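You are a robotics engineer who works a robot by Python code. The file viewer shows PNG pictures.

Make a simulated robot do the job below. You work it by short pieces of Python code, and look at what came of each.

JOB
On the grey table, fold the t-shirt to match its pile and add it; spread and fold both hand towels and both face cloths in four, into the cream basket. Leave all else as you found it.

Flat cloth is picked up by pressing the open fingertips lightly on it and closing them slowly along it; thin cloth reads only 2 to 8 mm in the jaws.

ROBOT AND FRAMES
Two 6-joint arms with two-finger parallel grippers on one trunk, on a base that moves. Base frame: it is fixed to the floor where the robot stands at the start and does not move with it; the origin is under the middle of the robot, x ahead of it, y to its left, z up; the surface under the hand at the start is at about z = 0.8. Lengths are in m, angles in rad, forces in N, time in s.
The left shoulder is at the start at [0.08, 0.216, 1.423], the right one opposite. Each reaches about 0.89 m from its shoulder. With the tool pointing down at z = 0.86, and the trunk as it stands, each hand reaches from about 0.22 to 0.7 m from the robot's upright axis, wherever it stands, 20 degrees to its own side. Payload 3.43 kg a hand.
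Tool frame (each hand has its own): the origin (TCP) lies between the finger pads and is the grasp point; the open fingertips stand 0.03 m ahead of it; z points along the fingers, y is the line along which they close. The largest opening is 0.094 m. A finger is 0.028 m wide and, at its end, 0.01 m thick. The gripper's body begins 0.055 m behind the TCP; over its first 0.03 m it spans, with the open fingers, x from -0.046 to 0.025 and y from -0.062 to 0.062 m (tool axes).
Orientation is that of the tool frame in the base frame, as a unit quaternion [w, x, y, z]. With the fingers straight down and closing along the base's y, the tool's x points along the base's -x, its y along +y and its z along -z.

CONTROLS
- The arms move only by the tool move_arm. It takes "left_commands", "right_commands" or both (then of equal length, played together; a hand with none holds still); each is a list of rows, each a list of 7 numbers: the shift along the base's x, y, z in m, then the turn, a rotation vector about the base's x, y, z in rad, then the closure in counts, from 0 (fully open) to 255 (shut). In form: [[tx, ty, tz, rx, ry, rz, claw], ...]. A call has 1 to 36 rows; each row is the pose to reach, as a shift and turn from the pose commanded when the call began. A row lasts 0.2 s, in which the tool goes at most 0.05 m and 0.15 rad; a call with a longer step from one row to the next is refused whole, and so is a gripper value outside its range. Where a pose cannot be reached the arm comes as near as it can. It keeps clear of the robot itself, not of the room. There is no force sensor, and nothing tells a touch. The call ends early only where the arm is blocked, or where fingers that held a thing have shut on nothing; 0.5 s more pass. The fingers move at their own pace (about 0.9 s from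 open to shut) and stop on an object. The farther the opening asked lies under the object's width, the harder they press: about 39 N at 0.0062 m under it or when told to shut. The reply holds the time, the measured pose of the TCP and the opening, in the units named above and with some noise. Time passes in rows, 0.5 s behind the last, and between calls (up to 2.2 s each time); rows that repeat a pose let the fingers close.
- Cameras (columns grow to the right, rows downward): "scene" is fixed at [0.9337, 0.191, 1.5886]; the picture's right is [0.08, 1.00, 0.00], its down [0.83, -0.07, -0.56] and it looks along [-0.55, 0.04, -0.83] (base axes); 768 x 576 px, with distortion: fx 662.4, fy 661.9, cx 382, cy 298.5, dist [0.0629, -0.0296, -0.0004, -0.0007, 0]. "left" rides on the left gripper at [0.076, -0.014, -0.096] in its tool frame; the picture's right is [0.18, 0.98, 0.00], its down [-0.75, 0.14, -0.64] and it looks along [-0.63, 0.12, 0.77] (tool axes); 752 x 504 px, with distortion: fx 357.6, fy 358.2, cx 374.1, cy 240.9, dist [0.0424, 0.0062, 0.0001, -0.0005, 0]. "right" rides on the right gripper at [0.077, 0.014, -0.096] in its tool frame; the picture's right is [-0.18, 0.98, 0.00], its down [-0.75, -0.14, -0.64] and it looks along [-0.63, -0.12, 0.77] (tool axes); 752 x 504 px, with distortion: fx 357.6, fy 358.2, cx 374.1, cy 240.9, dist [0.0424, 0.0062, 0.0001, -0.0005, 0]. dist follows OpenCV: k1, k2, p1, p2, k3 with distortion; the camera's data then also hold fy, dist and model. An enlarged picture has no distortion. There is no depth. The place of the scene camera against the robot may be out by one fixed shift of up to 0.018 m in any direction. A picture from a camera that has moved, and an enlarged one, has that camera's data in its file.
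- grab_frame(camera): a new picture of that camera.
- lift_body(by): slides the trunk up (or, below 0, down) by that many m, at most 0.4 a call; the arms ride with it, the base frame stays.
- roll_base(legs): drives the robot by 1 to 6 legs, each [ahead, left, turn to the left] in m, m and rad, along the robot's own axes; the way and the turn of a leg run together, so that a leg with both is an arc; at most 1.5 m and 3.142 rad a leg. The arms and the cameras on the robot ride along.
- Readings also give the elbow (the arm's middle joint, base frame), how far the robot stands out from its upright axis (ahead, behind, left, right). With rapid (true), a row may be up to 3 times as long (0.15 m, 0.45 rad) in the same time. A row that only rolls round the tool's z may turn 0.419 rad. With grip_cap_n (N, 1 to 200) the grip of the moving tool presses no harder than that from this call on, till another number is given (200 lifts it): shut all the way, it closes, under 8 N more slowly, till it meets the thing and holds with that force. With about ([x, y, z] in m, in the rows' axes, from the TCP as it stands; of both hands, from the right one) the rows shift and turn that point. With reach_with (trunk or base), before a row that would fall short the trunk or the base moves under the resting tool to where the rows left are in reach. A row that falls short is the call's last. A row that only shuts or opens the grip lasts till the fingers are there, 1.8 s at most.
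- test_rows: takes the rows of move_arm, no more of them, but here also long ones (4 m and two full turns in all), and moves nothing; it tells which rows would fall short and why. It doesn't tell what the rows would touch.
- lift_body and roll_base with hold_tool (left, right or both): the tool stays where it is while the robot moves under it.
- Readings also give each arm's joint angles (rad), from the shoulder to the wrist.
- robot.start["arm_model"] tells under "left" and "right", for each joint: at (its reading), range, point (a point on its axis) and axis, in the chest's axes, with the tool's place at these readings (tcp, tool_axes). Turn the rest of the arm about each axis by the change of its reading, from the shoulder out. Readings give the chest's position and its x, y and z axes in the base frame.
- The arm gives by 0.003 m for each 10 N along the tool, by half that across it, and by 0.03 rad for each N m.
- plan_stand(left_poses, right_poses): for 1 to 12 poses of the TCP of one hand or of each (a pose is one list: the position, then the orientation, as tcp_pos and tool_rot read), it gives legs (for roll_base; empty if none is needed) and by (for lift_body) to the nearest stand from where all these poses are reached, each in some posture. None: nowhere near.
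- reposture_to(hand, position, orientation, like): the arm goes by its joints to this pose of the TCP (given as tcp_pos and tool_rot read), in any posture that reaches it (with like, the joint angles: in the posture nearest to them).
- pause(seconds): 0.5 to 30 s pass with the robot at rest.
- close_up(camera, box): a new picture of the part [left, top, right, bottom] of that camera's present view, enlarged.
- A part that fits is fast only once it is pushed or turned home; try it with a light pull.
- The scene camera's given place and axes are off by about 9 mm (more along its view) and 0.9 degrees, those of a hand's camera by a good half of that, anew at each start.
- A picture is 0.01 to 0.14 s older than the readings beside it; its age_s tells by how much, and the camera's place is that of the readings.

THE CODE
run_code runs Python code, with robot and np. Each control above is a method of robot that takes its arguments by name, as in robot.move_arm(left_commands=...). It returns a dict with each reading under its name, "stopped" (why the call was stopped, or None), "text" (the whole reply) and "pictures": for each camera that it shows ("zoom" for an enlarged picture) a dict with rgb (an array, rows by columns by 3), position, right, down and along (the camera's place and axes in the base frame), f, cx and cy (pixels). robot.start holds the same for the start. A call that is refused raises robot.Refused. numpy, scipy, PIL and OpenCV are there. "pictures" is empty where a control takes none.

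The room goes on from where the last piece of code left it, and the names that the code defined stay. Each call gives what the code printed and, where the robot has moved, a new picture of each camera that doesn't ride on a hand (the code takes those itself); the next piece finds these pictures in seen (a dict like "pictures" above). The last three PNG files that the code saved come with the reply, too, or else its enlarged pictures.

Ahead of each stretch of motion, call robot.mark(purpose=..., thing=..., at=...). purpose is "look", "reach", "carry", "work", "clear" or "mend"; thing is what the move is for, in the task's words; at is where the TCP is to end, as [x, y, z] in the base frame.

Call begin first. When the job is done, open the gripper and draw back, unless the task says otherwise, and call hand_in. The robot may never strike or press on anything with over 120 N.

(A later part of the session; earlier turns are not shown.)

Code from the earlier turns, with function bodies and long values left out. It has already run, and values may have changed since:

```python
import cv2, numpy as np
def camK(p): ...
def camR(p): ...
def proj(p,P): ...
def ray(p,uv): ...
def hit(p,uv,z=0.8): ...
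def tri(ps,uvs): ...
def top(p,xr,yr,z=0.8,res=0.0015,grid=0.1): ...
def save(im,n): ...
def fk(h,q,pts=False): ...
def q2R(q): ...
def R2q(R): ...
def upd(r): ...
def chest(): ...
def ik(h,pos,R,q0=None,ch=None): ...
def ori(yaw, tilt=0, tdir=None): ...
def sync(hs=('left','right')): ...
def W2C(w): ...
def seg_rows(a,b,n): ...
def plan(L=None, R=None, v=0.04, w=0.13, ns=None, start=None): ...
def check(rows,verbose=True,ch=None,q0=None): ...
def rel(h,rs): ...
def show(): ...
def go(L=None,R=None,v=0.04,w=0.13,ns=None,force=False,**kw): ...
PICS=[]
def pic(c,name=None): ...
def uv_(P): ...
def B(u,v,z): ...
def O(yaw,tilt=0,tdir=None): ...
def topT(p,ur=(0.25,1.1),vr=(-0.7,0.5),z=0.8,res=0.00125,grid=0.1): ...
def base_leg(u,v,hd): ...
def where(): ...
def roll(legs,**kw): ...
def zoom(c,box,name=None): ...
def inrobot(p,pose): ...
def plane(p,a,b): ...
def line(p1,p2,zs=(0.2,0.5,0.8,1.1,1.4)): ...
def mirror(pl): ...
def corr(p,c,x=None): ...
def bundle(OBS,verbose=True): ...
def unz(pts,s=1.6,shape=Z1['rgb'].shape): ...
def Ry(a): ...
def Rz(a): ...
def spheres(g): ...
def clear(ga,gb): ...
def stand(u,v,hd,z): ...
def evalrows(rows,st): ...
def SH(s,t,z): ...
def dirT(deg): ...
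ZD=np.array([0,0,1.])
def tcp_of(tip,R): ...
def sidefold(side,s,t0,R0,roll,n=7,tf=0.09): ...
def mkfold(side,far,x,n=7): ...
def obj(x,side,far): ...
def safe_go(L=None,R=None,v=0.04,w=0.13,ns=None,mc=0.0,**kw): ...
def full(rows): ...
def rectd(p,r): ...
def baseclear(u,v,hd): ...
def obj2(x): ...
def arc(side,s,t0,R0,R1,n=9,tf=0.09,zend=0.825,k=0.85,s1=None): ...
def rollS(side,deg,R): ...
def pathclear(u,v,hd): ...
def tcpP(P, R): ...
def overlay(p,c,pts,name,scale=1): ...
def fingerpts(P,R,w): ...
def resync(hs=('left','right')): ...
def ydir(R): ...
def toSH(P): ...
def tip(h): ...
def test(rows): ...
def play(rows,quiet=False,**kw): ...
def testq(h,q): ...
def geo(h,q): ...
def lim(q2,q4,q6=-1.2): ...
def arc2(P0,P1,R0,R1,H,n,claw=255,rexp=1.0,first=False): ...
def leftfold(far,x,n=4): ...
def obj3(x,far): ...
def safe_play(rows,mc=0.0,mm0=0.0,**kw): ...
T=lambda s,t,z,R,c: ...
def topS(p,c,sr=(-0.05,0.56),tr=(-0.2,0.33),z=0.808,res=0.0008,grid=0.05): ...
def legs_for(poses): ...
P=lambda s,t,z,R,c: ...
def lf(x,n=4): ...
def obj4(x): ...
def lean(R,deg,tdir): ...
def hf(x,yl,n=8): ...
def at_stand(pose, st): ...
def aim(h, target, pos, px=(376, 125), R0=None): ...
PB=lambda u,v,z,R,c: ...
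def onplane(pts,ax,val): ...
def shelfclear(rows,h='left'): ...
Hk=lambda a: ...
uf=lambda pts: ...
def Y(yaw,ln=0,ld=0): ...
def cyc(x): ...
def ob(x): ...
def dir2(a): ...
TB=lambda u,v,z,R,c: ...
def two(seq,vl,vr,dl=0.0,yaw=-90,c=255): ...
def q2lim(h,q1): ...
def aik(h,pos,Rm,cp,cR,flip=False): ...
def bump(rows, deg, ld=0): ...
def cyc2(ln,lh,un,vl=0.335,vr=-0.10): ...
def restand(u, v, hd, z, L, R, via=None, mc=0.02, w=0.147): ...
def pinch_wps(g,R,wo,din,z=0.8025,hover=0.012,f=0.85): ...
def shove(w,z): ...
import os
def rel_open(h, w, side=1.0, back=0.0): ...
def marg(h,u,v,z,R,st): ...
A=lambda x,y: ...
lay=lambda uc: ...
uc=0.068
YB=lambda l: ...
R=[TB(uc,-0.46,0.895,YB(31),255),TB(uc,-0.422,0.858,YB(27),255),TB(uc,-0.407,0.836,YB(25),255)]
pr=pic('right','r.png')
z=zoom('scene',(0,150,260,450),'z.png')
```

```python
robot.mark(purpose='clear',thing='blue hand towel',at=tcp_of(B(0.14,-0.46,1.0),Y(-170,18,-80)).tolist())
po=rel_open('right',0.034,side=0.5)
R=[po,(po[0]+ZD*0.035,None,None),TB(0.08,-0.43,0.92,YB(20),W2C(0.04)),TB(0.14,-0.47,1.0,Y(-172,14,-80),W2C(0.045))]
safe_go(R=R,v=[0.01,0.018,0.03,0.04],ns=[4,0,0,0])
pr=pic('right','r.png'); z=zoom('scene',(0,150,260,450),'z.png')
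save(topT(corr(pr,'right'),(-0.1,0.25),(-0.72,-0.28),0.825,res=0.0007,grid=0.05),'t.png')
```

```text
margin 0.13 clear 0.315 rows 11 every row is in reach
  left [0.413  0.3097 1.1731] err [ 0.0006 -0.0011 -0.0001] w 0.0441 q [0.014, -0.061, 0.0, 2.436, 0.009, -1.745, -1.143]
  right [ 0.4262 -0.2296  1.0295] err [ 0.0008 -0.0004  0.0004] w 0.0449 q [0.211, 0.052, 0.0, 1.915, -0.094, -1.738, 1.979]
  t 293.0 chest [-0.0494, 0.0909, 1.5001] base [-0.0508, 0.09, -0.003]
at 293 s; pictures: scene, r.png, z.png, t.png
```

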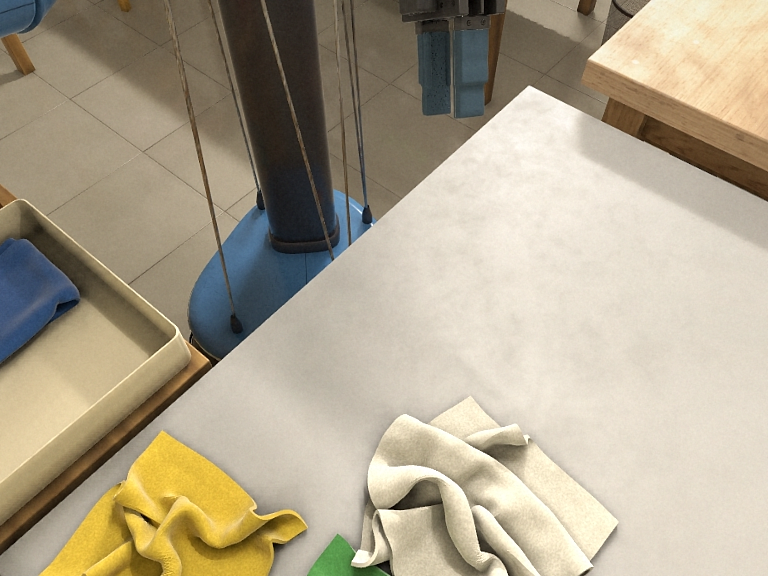

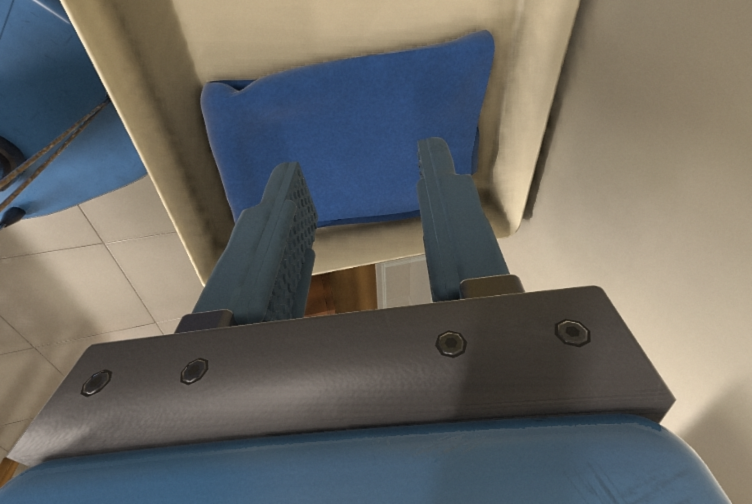

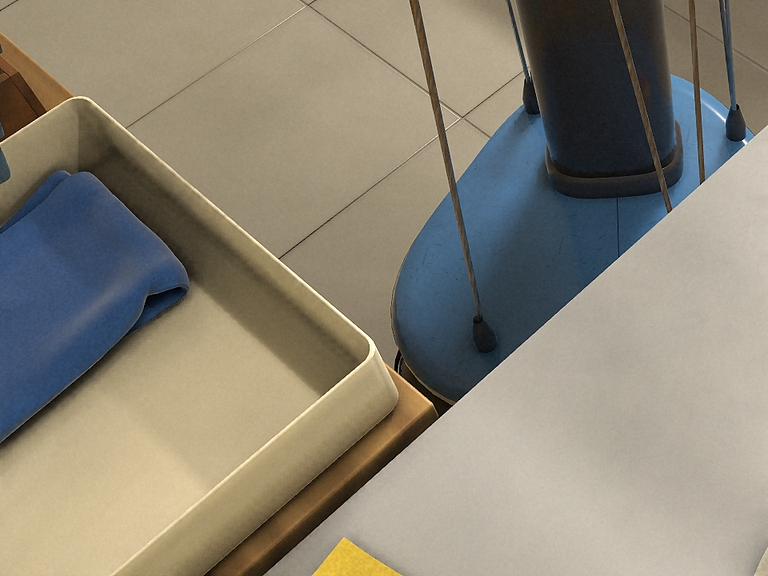

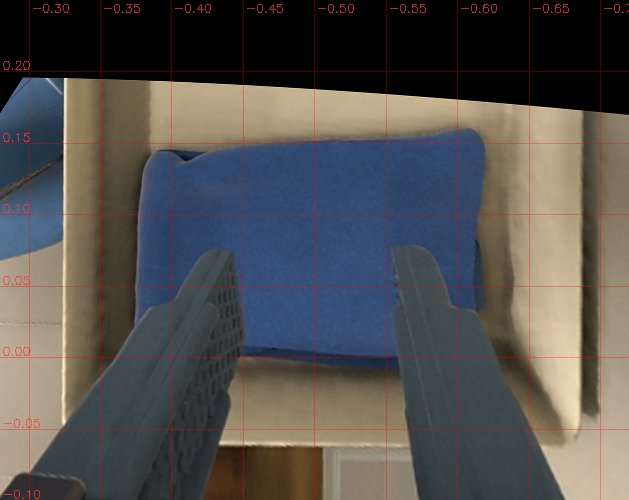

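```python
pl=pic('left','l.png'); z=zoom('scene',(320,380,640,576),'z.png')
overlay(PICS[0][2],'right',[],'b.png')
cp=np.array([B(0.64,-0.158,0.805),B(0.862,-0.174,0.805),B(0.69,-0.42,0.82),B(0.85,-0.39,0.82)])
for i,(c,t,p) in enumerate(PICS):
    if c in('left','right'):
        d=(cp-np.array(p['position']))@np.array(p['along'])
        if (d>0.05).sum()<4: continue
        uv=proj(corr(p,c),cp); ok=(uv[:,0]>0)&(uv[:,0]<752)&(uv[:,1]>0)&(uv[:,1]<310)
        if ok.sum()>=3: print(i,c,t,ok.astype(int),d.round(2),uv.round(0).tolist(),uv_(p['position']).round(2))
os.remove('b.png')
```

```text
100 right 145.9 [1 1 1 1] [0.57 0.7  0.81 0.87] [[30.0, 29.0], [177.0, 16.0], [77.0, 85.0], [156.0, 65.0]] [[0.53 0.62 1.08]]
109 right 169.3 [1 1 0 1] [0.39 0.49 0.57 0.61] [[144.0, 190.0], [321.0, 125.0], [279.0, 319.0], [355.0, 252.0]] [[0.65 0.01 1.24]]
114 right 176.6 [1 1 0 1] [0.34 0.43 0.51 0.55] [[104.0, 187.0], [317.0, 116.0], [268.0, 332.0], [355.0, 258.0]] [[ 0.69 -0.02  1.2 ]]
158 right 248.7 [1 1 0 1] [0.24 0.32 0.41 0.45] [[341.0, 202.0], [555.0, 103.0], [440.0, 376.0], [535.0, 284.0]] [[ 0.56 -0.03  0.99]]
at 293 s; pictures: l.png, z.png
```

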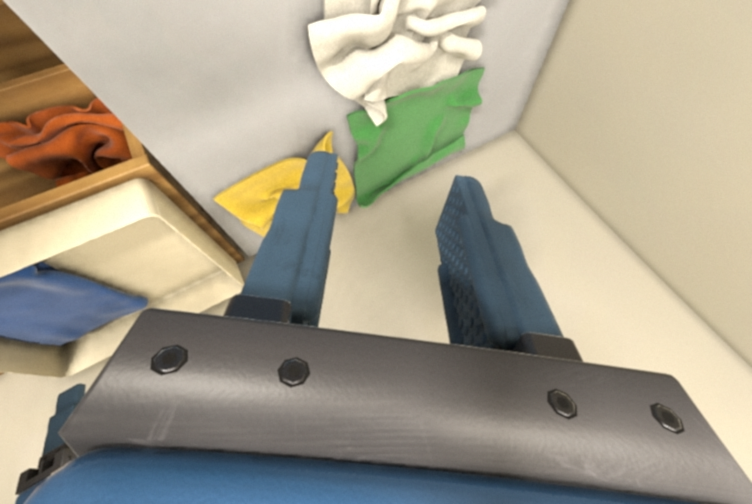

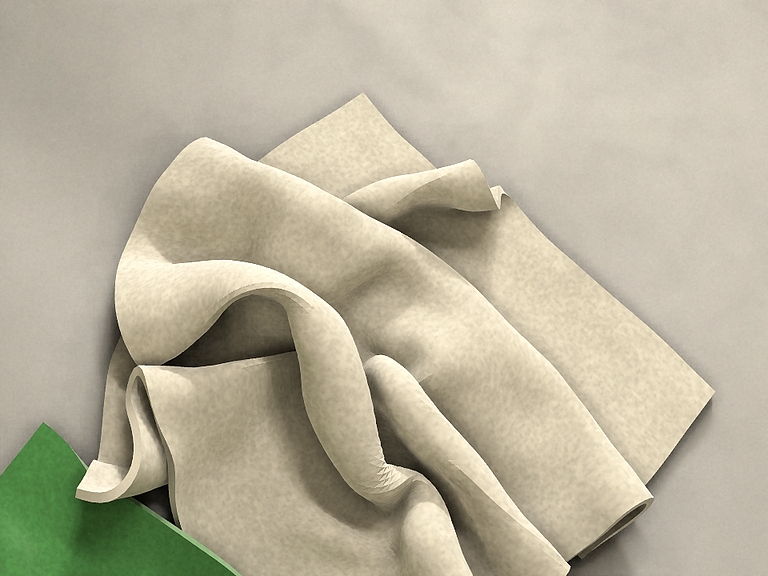

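```python
def best(h,u,v,z,yaw,lns,st,ld=0): return max(marg(h,u,v,z,Y(yaw,l,ld),st) for l in lns)
def score(st,vc,uf):
    vl,vr=vc+0.22,vc-0.22
    a=[best('left',0.665,-0.175,0.80,-90,[0],st),best('right',0.67,-0.40,0.82,-90,[0,15],st)]
    b=[min(best(h,uf,v,1.09,-90,[30,45,55],st),best(h,uf-0.25,v,0.82,-90,[0],st),best(h,uf-0.22,v,0.87,-90,[8],st)) for h,v in(('left',vl),('right',vr))]
    c=[min(best(h,uf-0.15,v,0.80,-90,[0],st),best(h,uf-0.12,v,0.96,-90,[15,30],st),best(h,uf-0.24,v,0.82,-90,[25,40],st)) for h,v in(('left',vl),('right',vr))]
    d=[best('right',uf-0.18,vc,0.80,0,[0],st)]
    return np.array(a+b+c+d)
out=[]
for u,v,hd in[(0.08,0.04,-9),(0.08,0.04,-17),(0.08,0.04,-25),(0.11,0.04,-17),(0.11,0.04,-25),(0.12,0.04,-30),(0.08,0.03,-12)]:
    for zt in(1.32,1.36,1.40):
        for vc in(-0.09,-0.04):
            for uf in(0.76,0.80,0.84):
                s=score(stand(u,v,hd,zt),vc,uf); out.append((s.min(),u,v,hd,zt,vc,uf,round(baseclear(u,v,hd),3),s.round(2)))
out.sort(key=lambda x:-x[0])
for o in out[:14]: print(o[1:])
```

```text
(0.11, 0.04, -25, 1.4, -0.09, 0.76, np.float64(0.021), array([0.41, 0.33, 0.26, 0.31, 0.27, 0.49, 0.17]))
(0.11, 0.04, -25, 1.36, -0.09, 0.76, np.float64(0.021), array([0.44, 0.53, 0.13, 0.19, 0.19, 0.4 , 0.17]))
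(0.11, 0.04, -17, 1.36, -0.09, 0.84, np.float64(0.026), array([0.33, 0.61, 0.12, 0.25, 0.27, 0.3 , 0.32]))
(0.11, 0.04, -17, 1.36, -0.04, 0.84, np.float64(0.026), array([0.33, 0.61, 0.12, 0.23, 0.27, 0.38, 0.23]))
(0.11, 0.04, -17, 1.36, -0.04, 0.76, np.float64(0.026), array([0.33, 0.61, 0.12, 0.15, 0.21, 0.33, 0.19]))
(0.08, 0.04, -25, 1.36, -0.09, 0.76, np.float64(0.021), array([0.43, 0.28, 0.12, 0.22, 0.21, 0.45, 0.18]))
(0.11, 0.04, -17, 1.36, -0.04, 0.8, np.float64(0.026), array([0.33, 0.61, 0.12, 0.19, 0.23, 0.41, 0.21]))
(0.11, 0.04, -25, 1.36, -0.09, 0.8, np.float64(0.021), array([0.44, 0.53, 0.12, 0.24, 0.22, 0.37, 0.18]))
(0.11, 0.04, -17, 1.36, -0.09, 0.76, np.float64(0.026), array([0.33, 0.61, 0.11, 0.16, 0.21, 0.35, 0.3 ]))
(0.11, 0.04, -17, 1.36, -0.09, 0.8, np.float64(0.026), array([0.33, 0.61, 0.11, 0.2 , 0.24, 0.41, 0.31]))
(0.08, 0.04, -25, 1.36, -0.04, 0.8, np.float64(0.021), array([0.43, 0.28, 0.12, 0.27, 0.13, 0.12, 0.1 ]))
(0.12, 0.04, -30, 1.36, -0.09, 0.8, np.float64(0.02), array([0.38, 0.45, 0.13, 0.25, 0.18, 0.27, 0.1 ]))
(0.12, 0.04, -30, 1.36, -0.09, 0.76, np.float64(0.02), array([0.38, 0.45, 0.15, 0.2 , 0.12, 0.42, 0.09]))
(0.12, 0.04, -30, 1.4, -0.09, 0.76, np.float64(0.02), array([0.52, 0.22, 0.22, 0.32, 0.19, 0.41, 0.09]))
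at 293 s; pictures: none, as the robot has not moved
```

```python
robot.mark(purpose='reach',thing='cream hand towel',at=tcp_of(B(0.665,-0.40,0.92),Y(-90,5)).tolist())
legs,m=legs_for([(0.11,0.04,-25)]); print(np.round(legs,3),m); assert m>0.008
roll(legs); r=robot.lift_body(by=-0.10); upd(r); sync()
L=[TB(0.65,-0.07,0.98,Y(-88,16),W2C(0.042)),TB(0.66,-0.165,0.90,Y(-90,2),W2C(0.042))]
R=[TB(0.53,-0.43,0.94,Y(-120,8),W2C(0.05)),TB(0.655,-0.40,0.93,Y(-90,6),W2C(0.055))]
safe_go(L=L,R=R,v=0.04,w=0.147)
pr=pic('right','r.png'); pl=pic('left','l.png'); z=zoom('scene',(320,480,448,576),'z.png')
```

```text
[[ 0.101 -0.002  0.35 ]] 0.021313175954847385
stopped None
base uv [0.1059 0.0409 1.5001] hd -25.178914225018598 out [0.53, 0.38, 0.35, 0.37] L [0.6183 0.0426 1.1746] R [ 0.401  -0.4518  1.0298]
margin 0.07 clear 0.089 rows 8 every row is in reach
  left [0.5822 0.3496 0.9291] err [-0.0004  0.0003 -0.0009] w 0.041 q [-0.332, 0.506, 0.0, 1.283, -0.028, -1.763, -0.808]
  right [0.7434 0.1775 0.9583] err [-0.0004 -0.0006 -0.0015] w 0.055 q [-0.065, 0.695, 0.0, 1.042, 0.04, -1.642, 1.201]
  t 299.3 chest [0.049, 0.1062, 1.4007] base [0.0504, 0.1046, 0.347]
at 299 s; pictures: scene, r.png, l.png, z.png
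```

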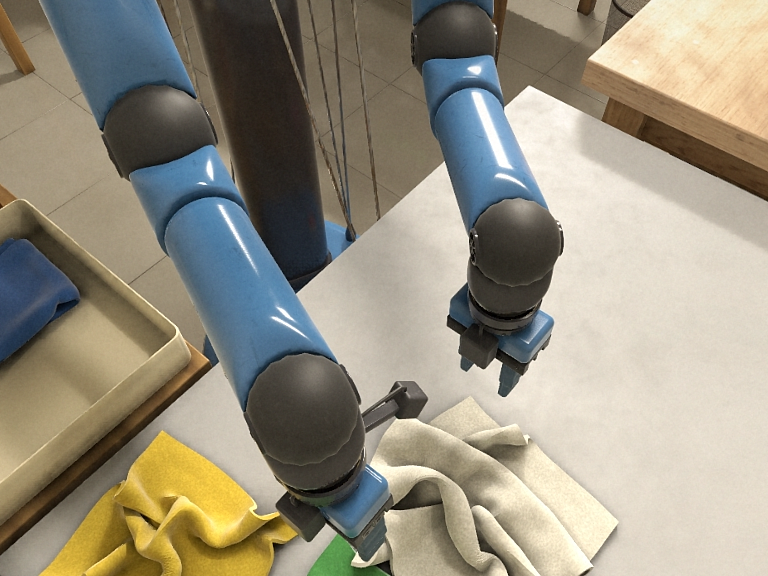

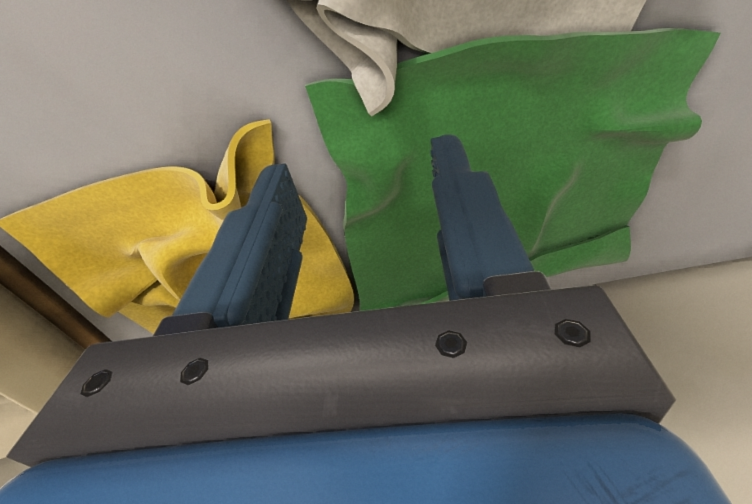

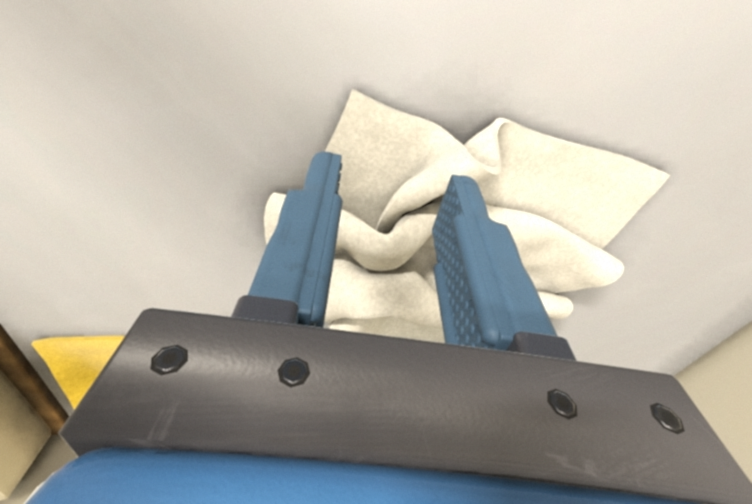

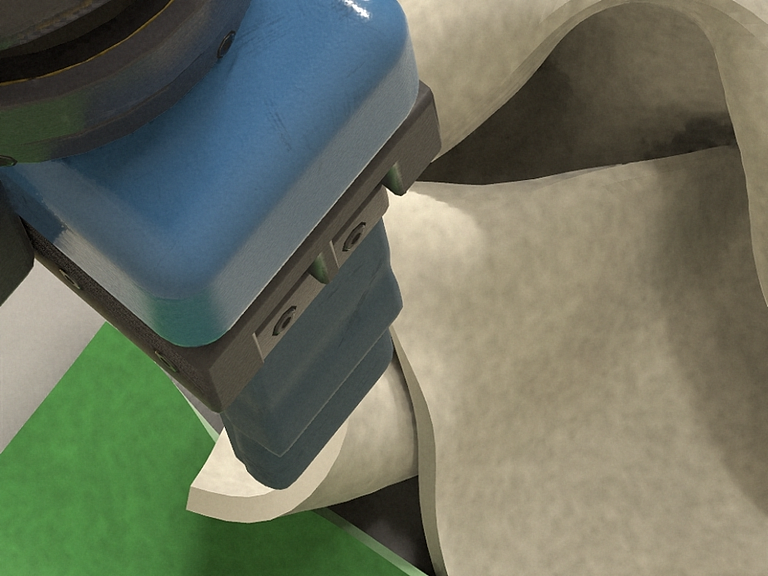

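```python
zr=zoom('right',(260,0,480,147),'z.png')
zs=[p for c,t,p in PICS if c=='scenez'][-2]
save(cv2.resize(zs['rgb'][320:560,40:300],None,fx=3,fy=3,interpolation=cv2.INTER_CUBIC),'a.png')
zl=zoom('left',(300,60,560,234),'zl.png')
```

```text
at 299 s; pictures: z.png, a.png, zl.png
```

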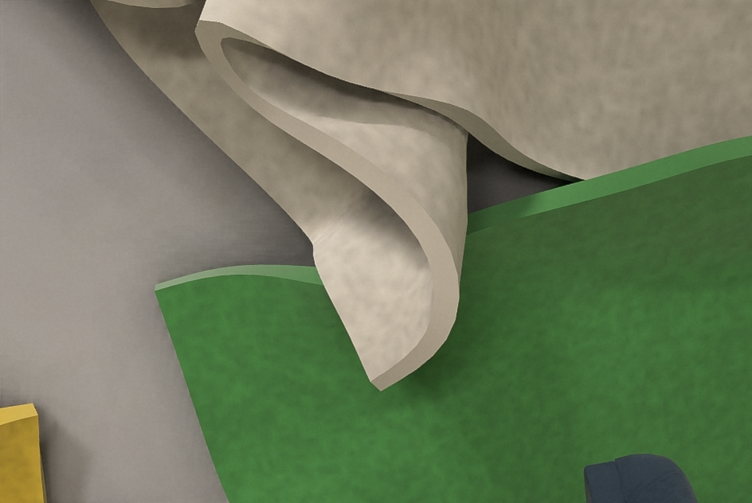

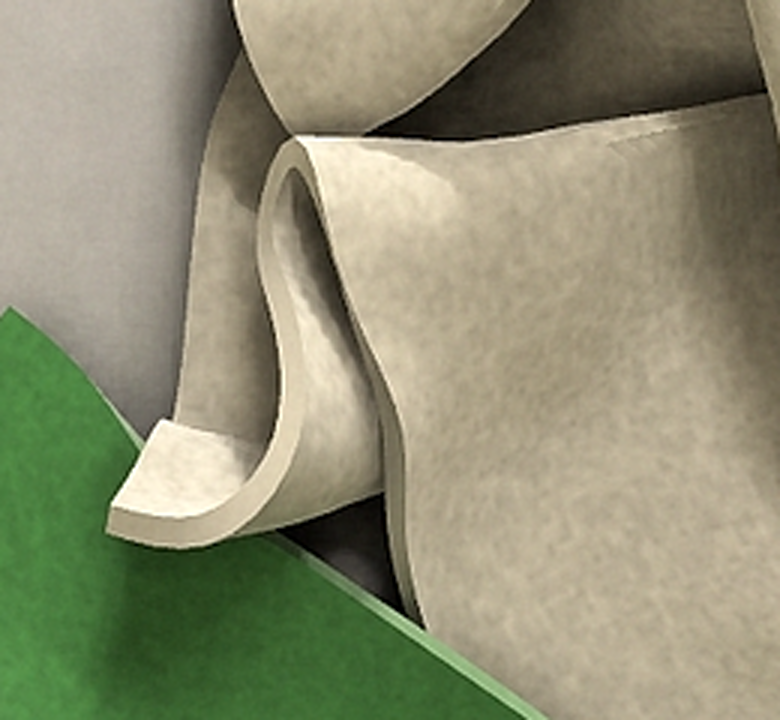

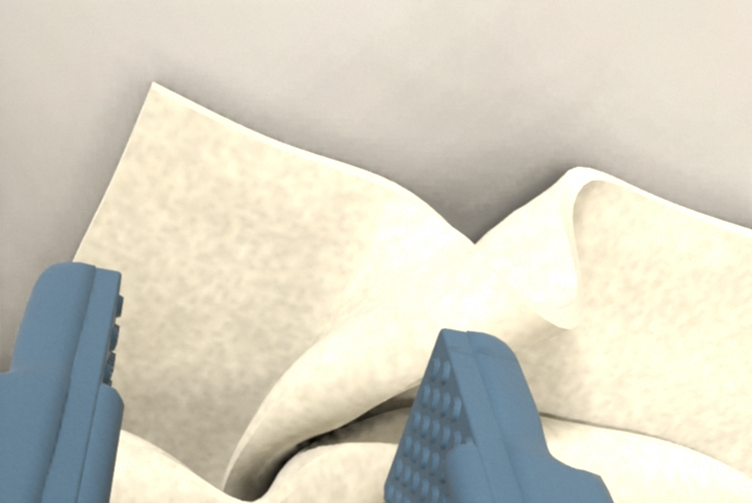

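```python
cr=corr(zr,'right'); cs=corr(zs,'scene'); cl_=corr(zl,'left')
S=lambda x,y:((x+.5)/3-.5+40,(y+.5)/3-.5+320)
for nm,a,b in[('tip',(375,385),(108,520)),('kink',(313,245),(163,421)),('bend',(443,290),(225,528)),('bend2',(405,200),(288,430)),('apex',(208,28),(293,150)),('base',(467,133),(384,492)),('green',(156,289),(8,308))]:
    X,e=tri([cr,cs],[[a],[S(*b)]]); print(nm,uv_(X).round(4),np.round(e,4))
X,e=tri([cl_,cs],[[(153,83)],[(363,93)]]); print('left corner',uv_(X).round(4),np.round(e,4))
print(uv_(hit(cl_,[(153,83),(78,260),(390,180),(474,243),(330,350),(230,490)],0.805)).round(3))
print(uv_(hit(cs,[(363,93),(262,160),(435,166),(348,200)],0.805)).round(3))
X,e=tri([cl_,cs],[[(580,168)],[(500,187)]]); print('ridge',uv_(X).round(4),np.round(e,4))
```

```text
tip [[ 0.6632 -0.4105  0.8271]] [0.001 0.001]
kink [[ 0.6564 -0.3904  0.8031]] [0.0003 0.0003]
bend [[ 0.6777 -0.3986  0.8214]] [0.0004 0.0004]
bend2 [[ 0.6746 -0.382   0.82  ]] [0.0007 0.0007]
apex [[ 0.648  -0.3499  0.8229]] [0.0009 0.0009]
base [[ 0.6892 -0.3769  0.8039]] [0.001 0.001]
green [[ 0.6248 -0.3928  0.7991]] [0.0008 0.0008]
left corner [[ 0.6413 -0.1558  0.8026]] [0.0006 0.0006]
[[ 0.641 -0.155  0.805]
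 [ 0.629 -0.196  0.805]
 [ 0.694 -0.166  0.805]
 [ 0.716 -0.177  0.805]
 [ 0.691 -0.209  0.805]
 [ 0.675 -0.255  0.805]]
[[ 0.642 -0.157  0.805]
 [ 0.625 -0.222  0.805]
 [ 0.695 -0.166  0.805]
 [ 0.672 -0.21   0.805]]
ridge [[ 0.7292 -0.156   0.8109]] [0.0016 0.0016]
at 299 s; pictures: none, as the robot has not moved
```

```python
for zz in(0.805,0.81,0.815,0.82):
    print(zz,uv_(hit(cr,[(470,215),(580,181),(700,148)],zz))[:,:2].round(3).tolist(),uv_(hit(cs,[S(280,535),S(430,630),S(540,715)],zz))[:,:2].round(3).tolist())
def draw(im,ur,vr,res,P):
    P=uv_(P); pts=np.c_[(vr[1]-P[:,1])/res,(ur[1]-P[:,0])/res]
    for q in pts: cv2.circle(im,(int(q[0]),int(q[1])),3,(0,0,255),-1)
    return im
ur,vr=(0.6,0.76),(-0.27,-0.13)
fp=fingerpts(B(0.6615,-0.175,0.805),Y(-102),0.040)
save(np.hstack([draw(topT(c,ur,vr,0.813,res=0.0003,grid=0.02),ur,vr,0.0003,fp) for c in(cl_,cs)]),'a.png')
ur,vr=(0.6,0.76),(-0.46,-0.32)
fp=fingerpts(B(0.669,-0.402,0.81),Y(-90),0.045)
save(np.hstack([draw(topT(c,ur,vr,0.815,res=0.0003,grid=0.02),ur,vr,0.0003,fp) for c in(cr,cs)]),'b.png')
```

```text
0.805 [[0.687, -0.391], [0.708, -0.39], [0.731, -0.389]] [[0.682, -0.392], [0.708, -0.387], [0.729, -0.386]]
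0.81 [[0.686, -0.39], [0.707, -0.388], [0.73, -0.387]] [[0.683, -0.392], [0.709, -0.388], [0.729, -0.387]]
0.815 [[0.686, -0.388], [0.706, -0.387], [0.728, -0.386]] [[0.683, -0.393], [0.71, -0.389], [0.73, -0.388]]
0.82 [[0.685, -0.387], [0.705, -0.386], [0.727, -0.385]] [[0.684, -0.394], [0.71, -0.39], [0.73, -0.388]]
at 299 s; pictures: a.png, b.png
```

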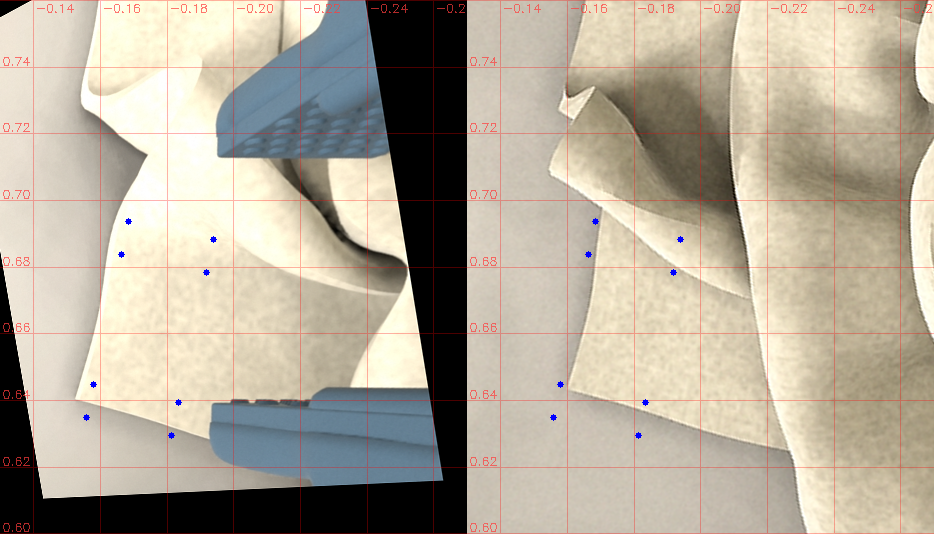

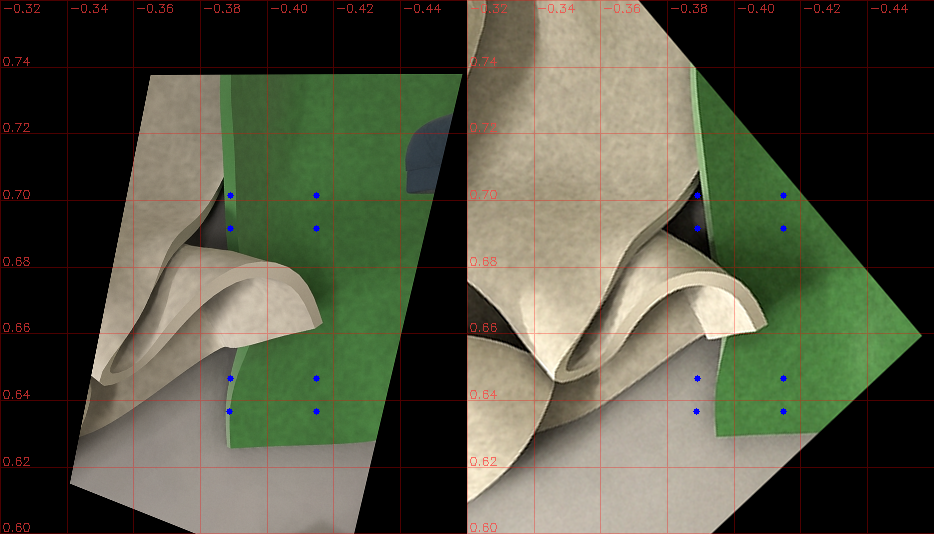

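```python
for l in(0,5,8,11,15):
    print(l,[round(float(marg('right',0.669,-0.402,0.811,Y(-90,l,d),chest())),2) for d in(0,-20,-45)])
print(marg('left',0.663,-0.177,0.8025,Y(-102),chest()))
```

```text
0 [-0.46, -0.46, -0.46]
5 [-0.3, -0.29, -0.3]
8 [-0.21, -0.19, -0.22]
11 [0.08, 0.13, 0.05]
15 [0.26, 0.3, 0.24]
0.4181377575049331
at 299 s; pictures: none, as the robot has not moved
```

```python
RL=Y(-102); gl=np.array([0.663,-0.177]); cl0=W2C(0.040)
RR=Y(-90,12,-20); gr=np.array([0.6695,-0.402]); cr0=W2C(0.046)
robot.mark(purpose='reach',thing='cream hand towel',at=PB(*gr,0.8115,RR,255)[0].tolist())
pw=pinch_wps(gl,RL,0.040,-12,hover=0.008)
L=[PB(gl[0]-0.008,gl[1]+0.007,0.85,RL,cl0),PB(gl[0]-0.008,gl[1]+0.007,0.815,RL,cl0)]+pw
R=[PB(gr[0]-0.008,gr[1],0.875,RR,cr0),PB(gr[0]-0.003,gr[1],0.835,RR,cr0),PB(*gr,0.822,RR,cr0),PB(*gr,0.8145,RR,cr0),PB(*gr,0.8135,RR,cr0+(255-cr0)/7),PB(gr[0]-0.001,gr[1],0.811,RR,255),PB(gr[0]-0.001,gr[1],0.811,RR,255)]
safe_go(L=L,R=R,v=[0.03,0.02,0.008,0.005,1,1,1],ns=[0,0,0,0,1,6,2])
zr2=zoom('right',(230,40,490,214),'z.png'); zl2=zoom('left',(260,40,520,214),'zl.png')
```

```text
margin 0.20 clear 0.065 rows 18 every row is in reach
  left [0.6068 0.3517 0.834 ] err [ 0.0004 -0.0001  0.0015] w 0.0055 q [-0.318, 0.66, 0.0, 0.716, 0.002, -1.37, -1.026]
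  right [0.7502 0.1852 0.8402] err [-0.0011 -0.0006 -0.0011] w 0.0094 q [-0.084, 0.723, 0.0, 0.604, 0.003, -1.117, 1.211]
  t 303.5 chest [0.0483, 0.1059, 1.4007] base [0.0503, 0.1046, 0.347]
at 304 s; pictures: scene, z.png, zl.png
```

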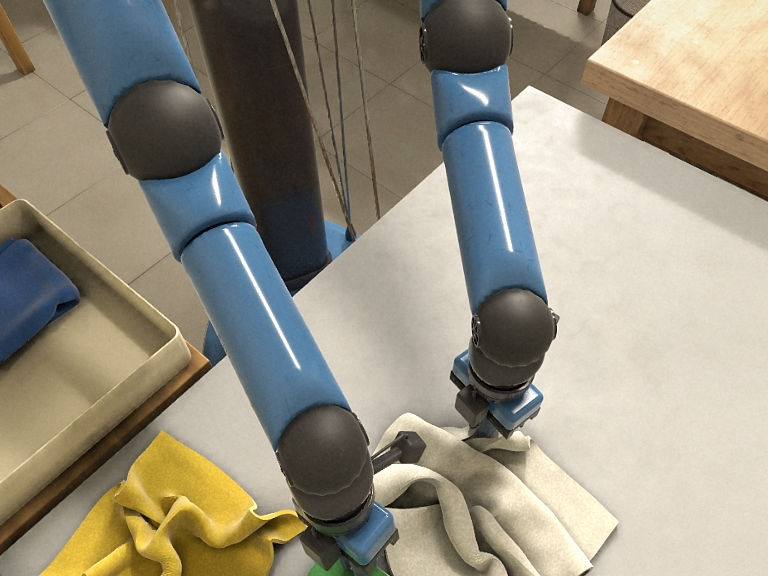

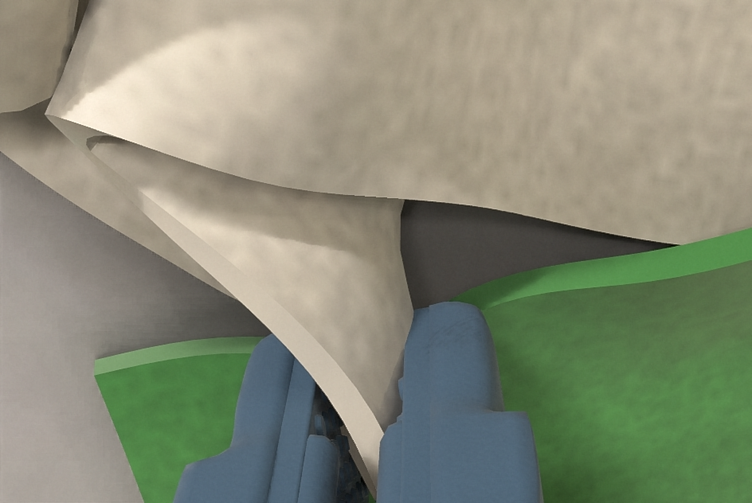

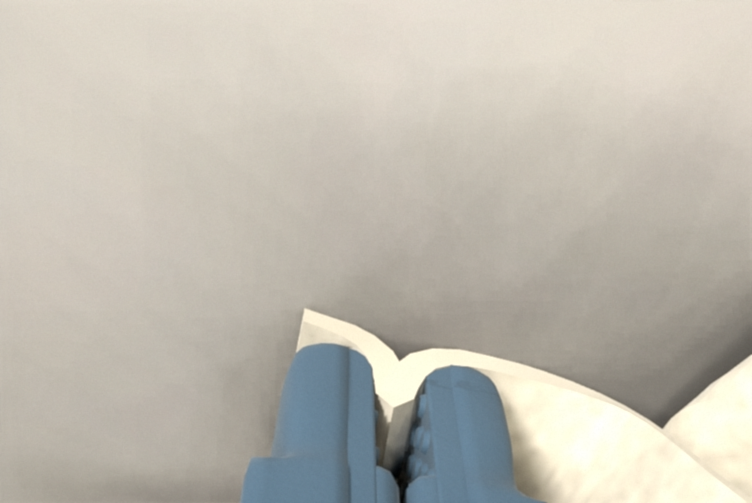

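```python
robot.mark(purpose='work',thing='cream hand towel',at=tcp_of(B(0.68,-0.36,0.92),Y(-90,15)).tolist())
L=[TB(0.678,-0.172,0.84,Y(-100,3),255),TB(0.68,-0.07,0.92,Y(-93,12),255)]
R=[TB(0.668,-0.398,0.845,Y(-90,12,-15),255),TB(0.68,-0.37,0.92,Y(-90,15),255)]
safe_go(L=L,R=R,v=[0.015,0.025])
pr=pic('right'); pl=pic('left'); save(np.vstack([pl['rgb'],pr['rgb']]),'l.png')
```

```text
margin 0.22 clear 0.067 rows 9 every row is in reach
  left [0.5248 0.4274 0.9487] err [-0.0011  0.0005 -0.0006] w 0.0051 q [-0.209, 0.293, 0.0, 1.663, -0.129, -1.787, -1.012]
  right [0.7363 0.2137 0.9478] err [-0.0007 -0.     -0.0012] w 0.0094 q [-0.108, 0.614, 0.0, 1.134, 0.084, -1.501, 1.248]
  t 305.8 chest [0.0488, 0.1065, 1.4006] base [0.0503, 0.1046, 0.347]
at 306 s; pictures: scene, l.png
```

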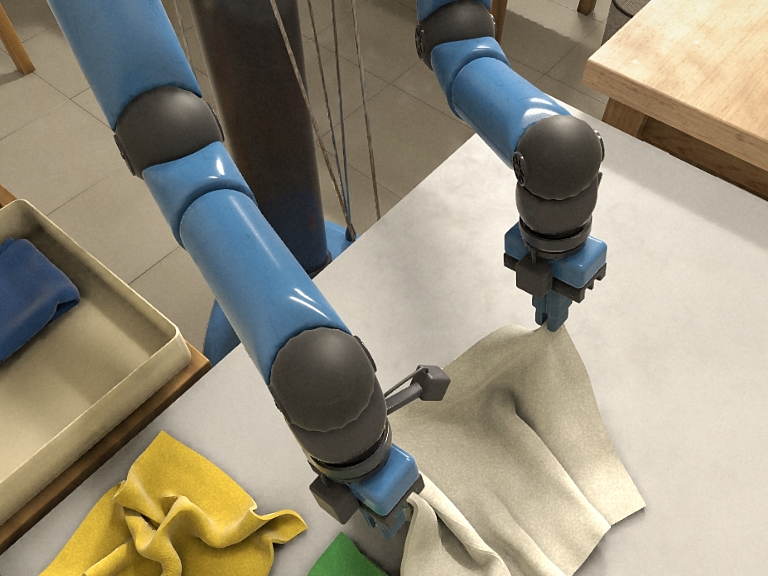

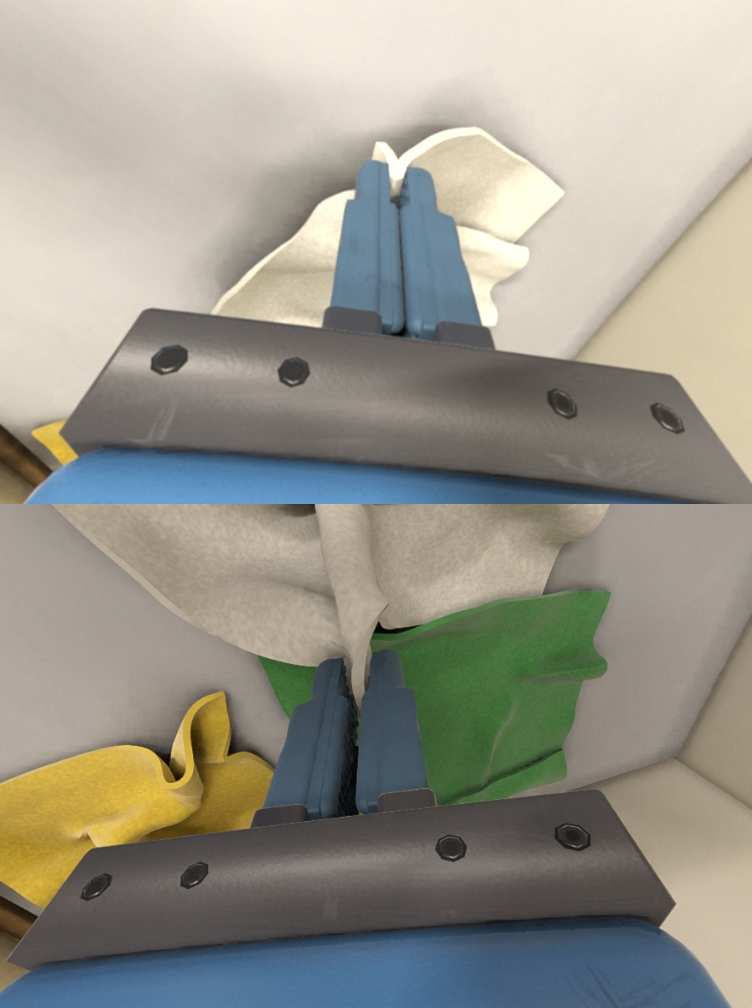

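```python
robot.mark(purpose='work',thing='cream hand towel',at=tcp_of(B(0.77,-0.285,1.11),Y(-90,35)).tolist())
L=[TB(0.72,0.05,1.03,Y(-90,26),255),TB(0.77,0.13,1.11,Y(-90,35),255)]
R=[TB(0.72,-0.32,1.03,Y(-90,26),255),TB(0.77,-0.285,1.11,Y(-90,35),255)]
safe_go(L=L,R=R,v=0.03)
pr=pic('right'); pl=pic('left'); save(np.vstack([pl['rgb'],pr['rgb']]),'l.png')
```

```text
margin 0.10 clear 0.158 rows 11 every row is in reach
  left [0.4406 0.6248 1.1331] err [ 0.0002  0.0006 -0.0015] w 0.0051 q [0.244, 0.321, 0.0, 2.182, -0.117, -1.899, -1.445]
  right [0.7328 0.3302 1.1337] err [-0.001  -0.0006 -0.0009] w 0.009 q [-0.265, 0.723, 0.0, 1.445, 0.099, -1.559, 1.428]
  t 309.6 chest [0.0491, 0.1064, 1.4007] base [0.0503, 0.1046, 0.347]
at 310 s; pictures: scene, l.png
```

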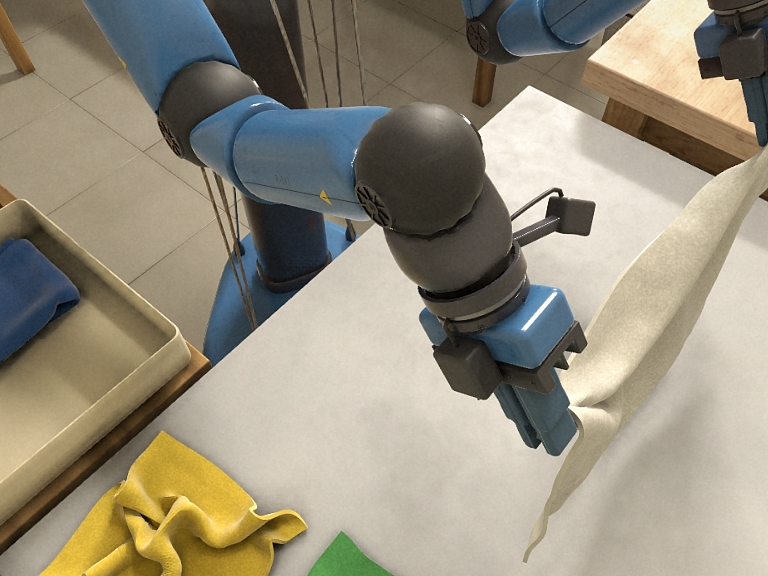

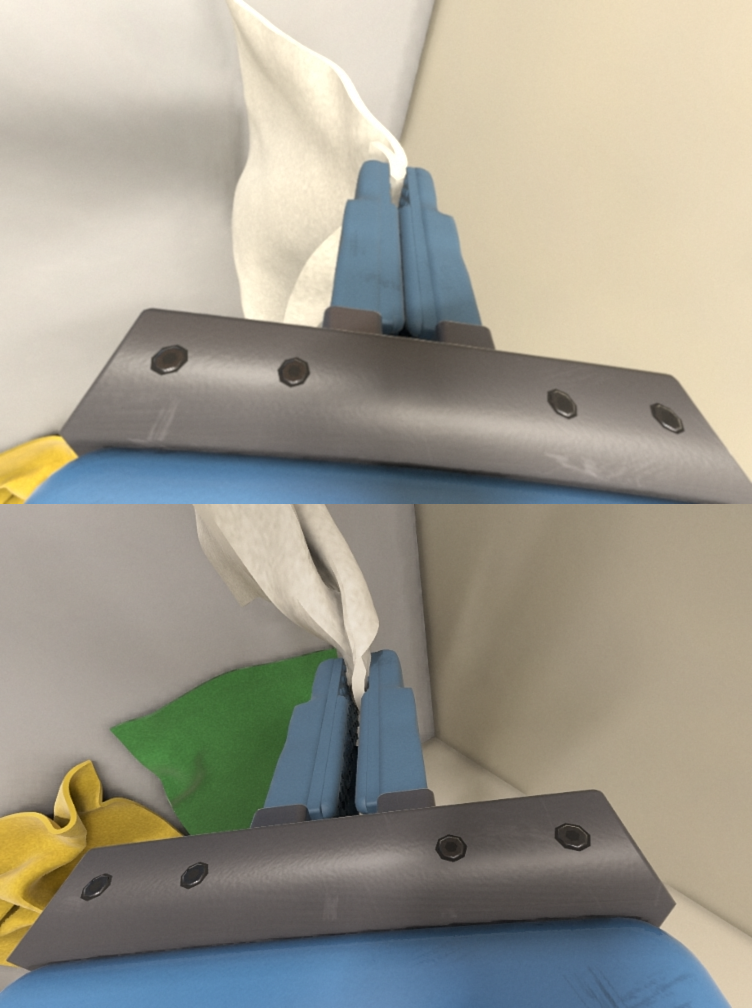

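```python
vl,vr=0.148,-0.296
robot.mark(purpose='work',thing='cream hand towel',at=tcp_of(B(0.55,vr,0.87),Y(-90,3)).tolist())
seq=[(0.785,1.07,33),(0.755,1.035,28),(0.68,0.965,18),(0.60,0.897,7),(0.552,0.868,2)]
L=[TB(u,vl,z,Y(-90,l),255) for u,z,l in seq]; R=[TB(u-0.012*i/4,vr,z+0.012*(1-i/4),Y(-90,l),255) for i,(u,z,l) in enumerate(seq)]
safe_go(L=L,R=R,v=0.021)
pr=pic('right'); pl=pic('left'); save(np.vstack([pl['rgb'],pr['rgb']]),'l.png')
p=pic('scene'); pc=corr(p,'scene'); save(topT(pc,(0.4,0.9),(-0.42,0.26),0.805,res=0.0008),'t.png')
```

```text
margin 0.14 clear 0.270 rows 19 every row is in reach
  left [0.2839 0.4945 0.8968] err [-0.001   0.0003 -0.0012] w 0.0051 q [0.25, -0.208, 0.0, 2.094, -0.003, -1.85, -1.382]
  right [0.589  0.1712 0.8979] err [-0.0014 -0.0006 -0.0001] w 0.0094 q [-0.201, 0.283, 0.0, 1.529, 0.009, -1.78, 1.335]
  t 314.5 chest [0.0485, 0.1059, 1.4007] base [0.0503, 0.1045, 0.347]
at 315 s; pictures: scene, l.png, t.png
```

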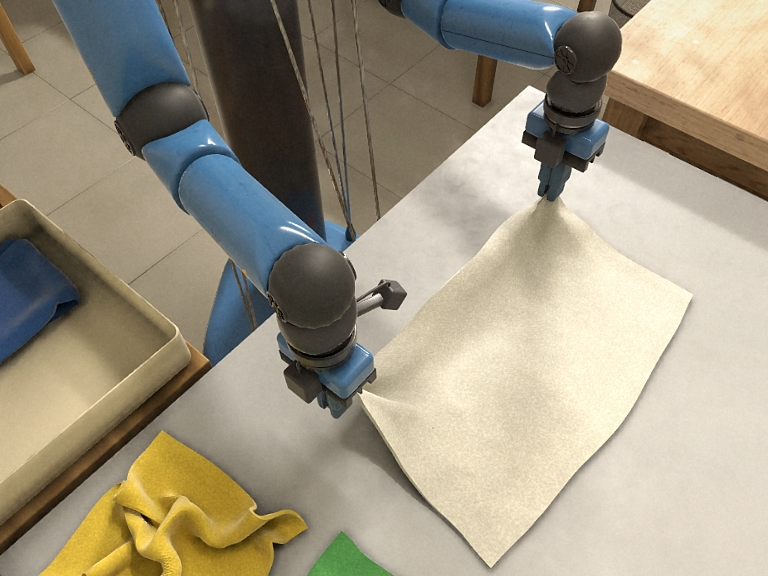

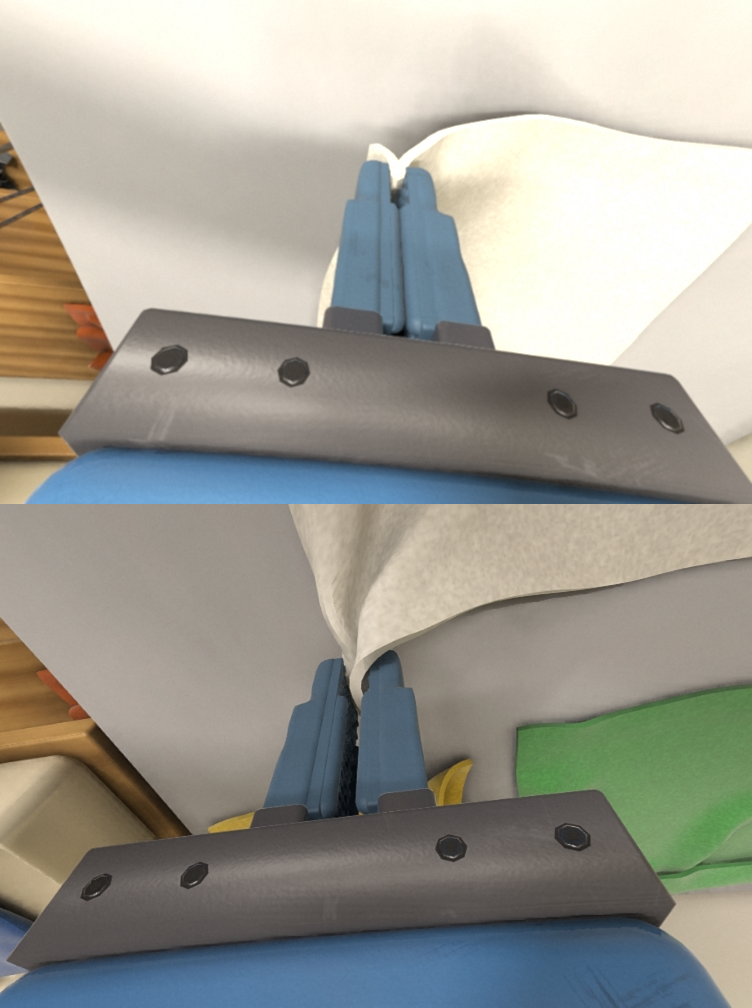

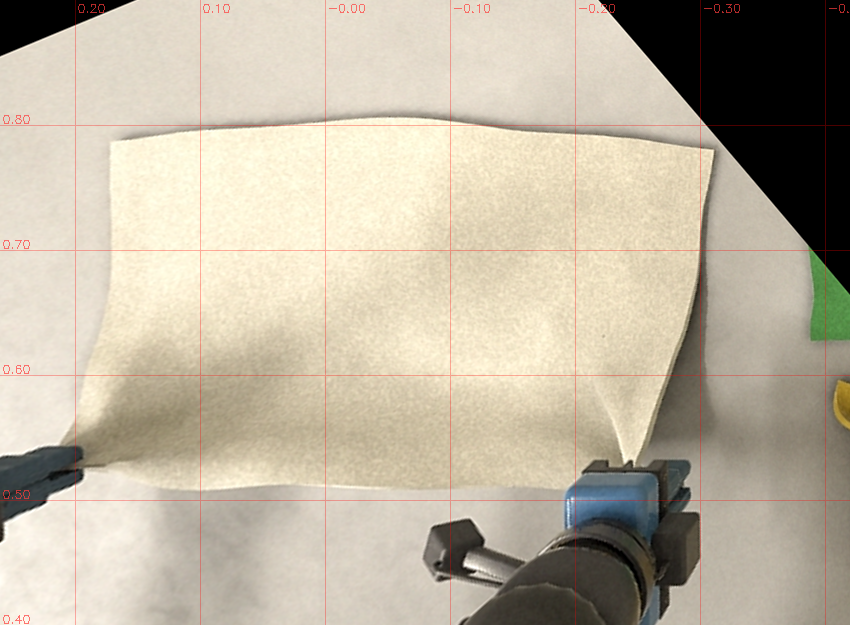

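```python
V=Y(-90)
L=[TB(0.54,vl,0.835,V,255),TB(0.534,vl,0.814,V,255)]; R=[TB(0.526,vr-0.003,0.835,V,255),TB(0.52,vr-0.006,0.812,V,255)]
safe_go(L=L,R=R,v=[0.014,0.009],quiet=True)
robot.mark(purpose='clear',thing='cream hand towel',at=tcp_of(B(0.60,vr,0.90),V).tolist())
c=W2C(0.05)
L=[TB(0.518,vl,0.817,V,c),TB(0.518,vl,0.86,V,c),TB(0.60,vl+0.005,0.90,Y(-90,4),c)]; R=[TB(0.512,vr-0.006,0.816,V,c),TB(0.512,vr-0.006,0.86,V,c),TB(0.60,vr,0.90,Y(-90,4),c)]
safe_go(L=L,R=R,v=[0.01,0.02,0.04],ns=[5,0,0])
pr=pic('right'); pl=pic('left'); save(np.vstack([pl['rgb'],pr['rgb']]),'l.png')
p=pic('scene'); pc=corr(p,'scene'); save(topT(pc,(0.4,0.9),(-0.42,0.26),0.805,res=0.0008),'t.png')
```

```text
margin 0.18 clear 0.291 rows 6 every row is in reach
margin 0.08 clear 0.294 rows 11 every row is in reach
  left [0.3142 0.5309 0.9291] err [-0.0004 -0.0001 -0.0008] w 0.0503 q [0.286, -0.077, 0.0, 2.072, -0.007, -1.929, -1.421]
  right [0.6307 0.2134 0.9298] err [-0.0014 -0.0001 -0.0001] w 0.0503 q [-0.227, 0.44, 0.0, 1.391, 0.016, -1.765, 1.361]
  t 319.3 chest [0.0486, 0.106, 1.4007] base [0.0503, 0.1046, 0.347]
at 319 s; pictures: scene, l.png, t.png
```

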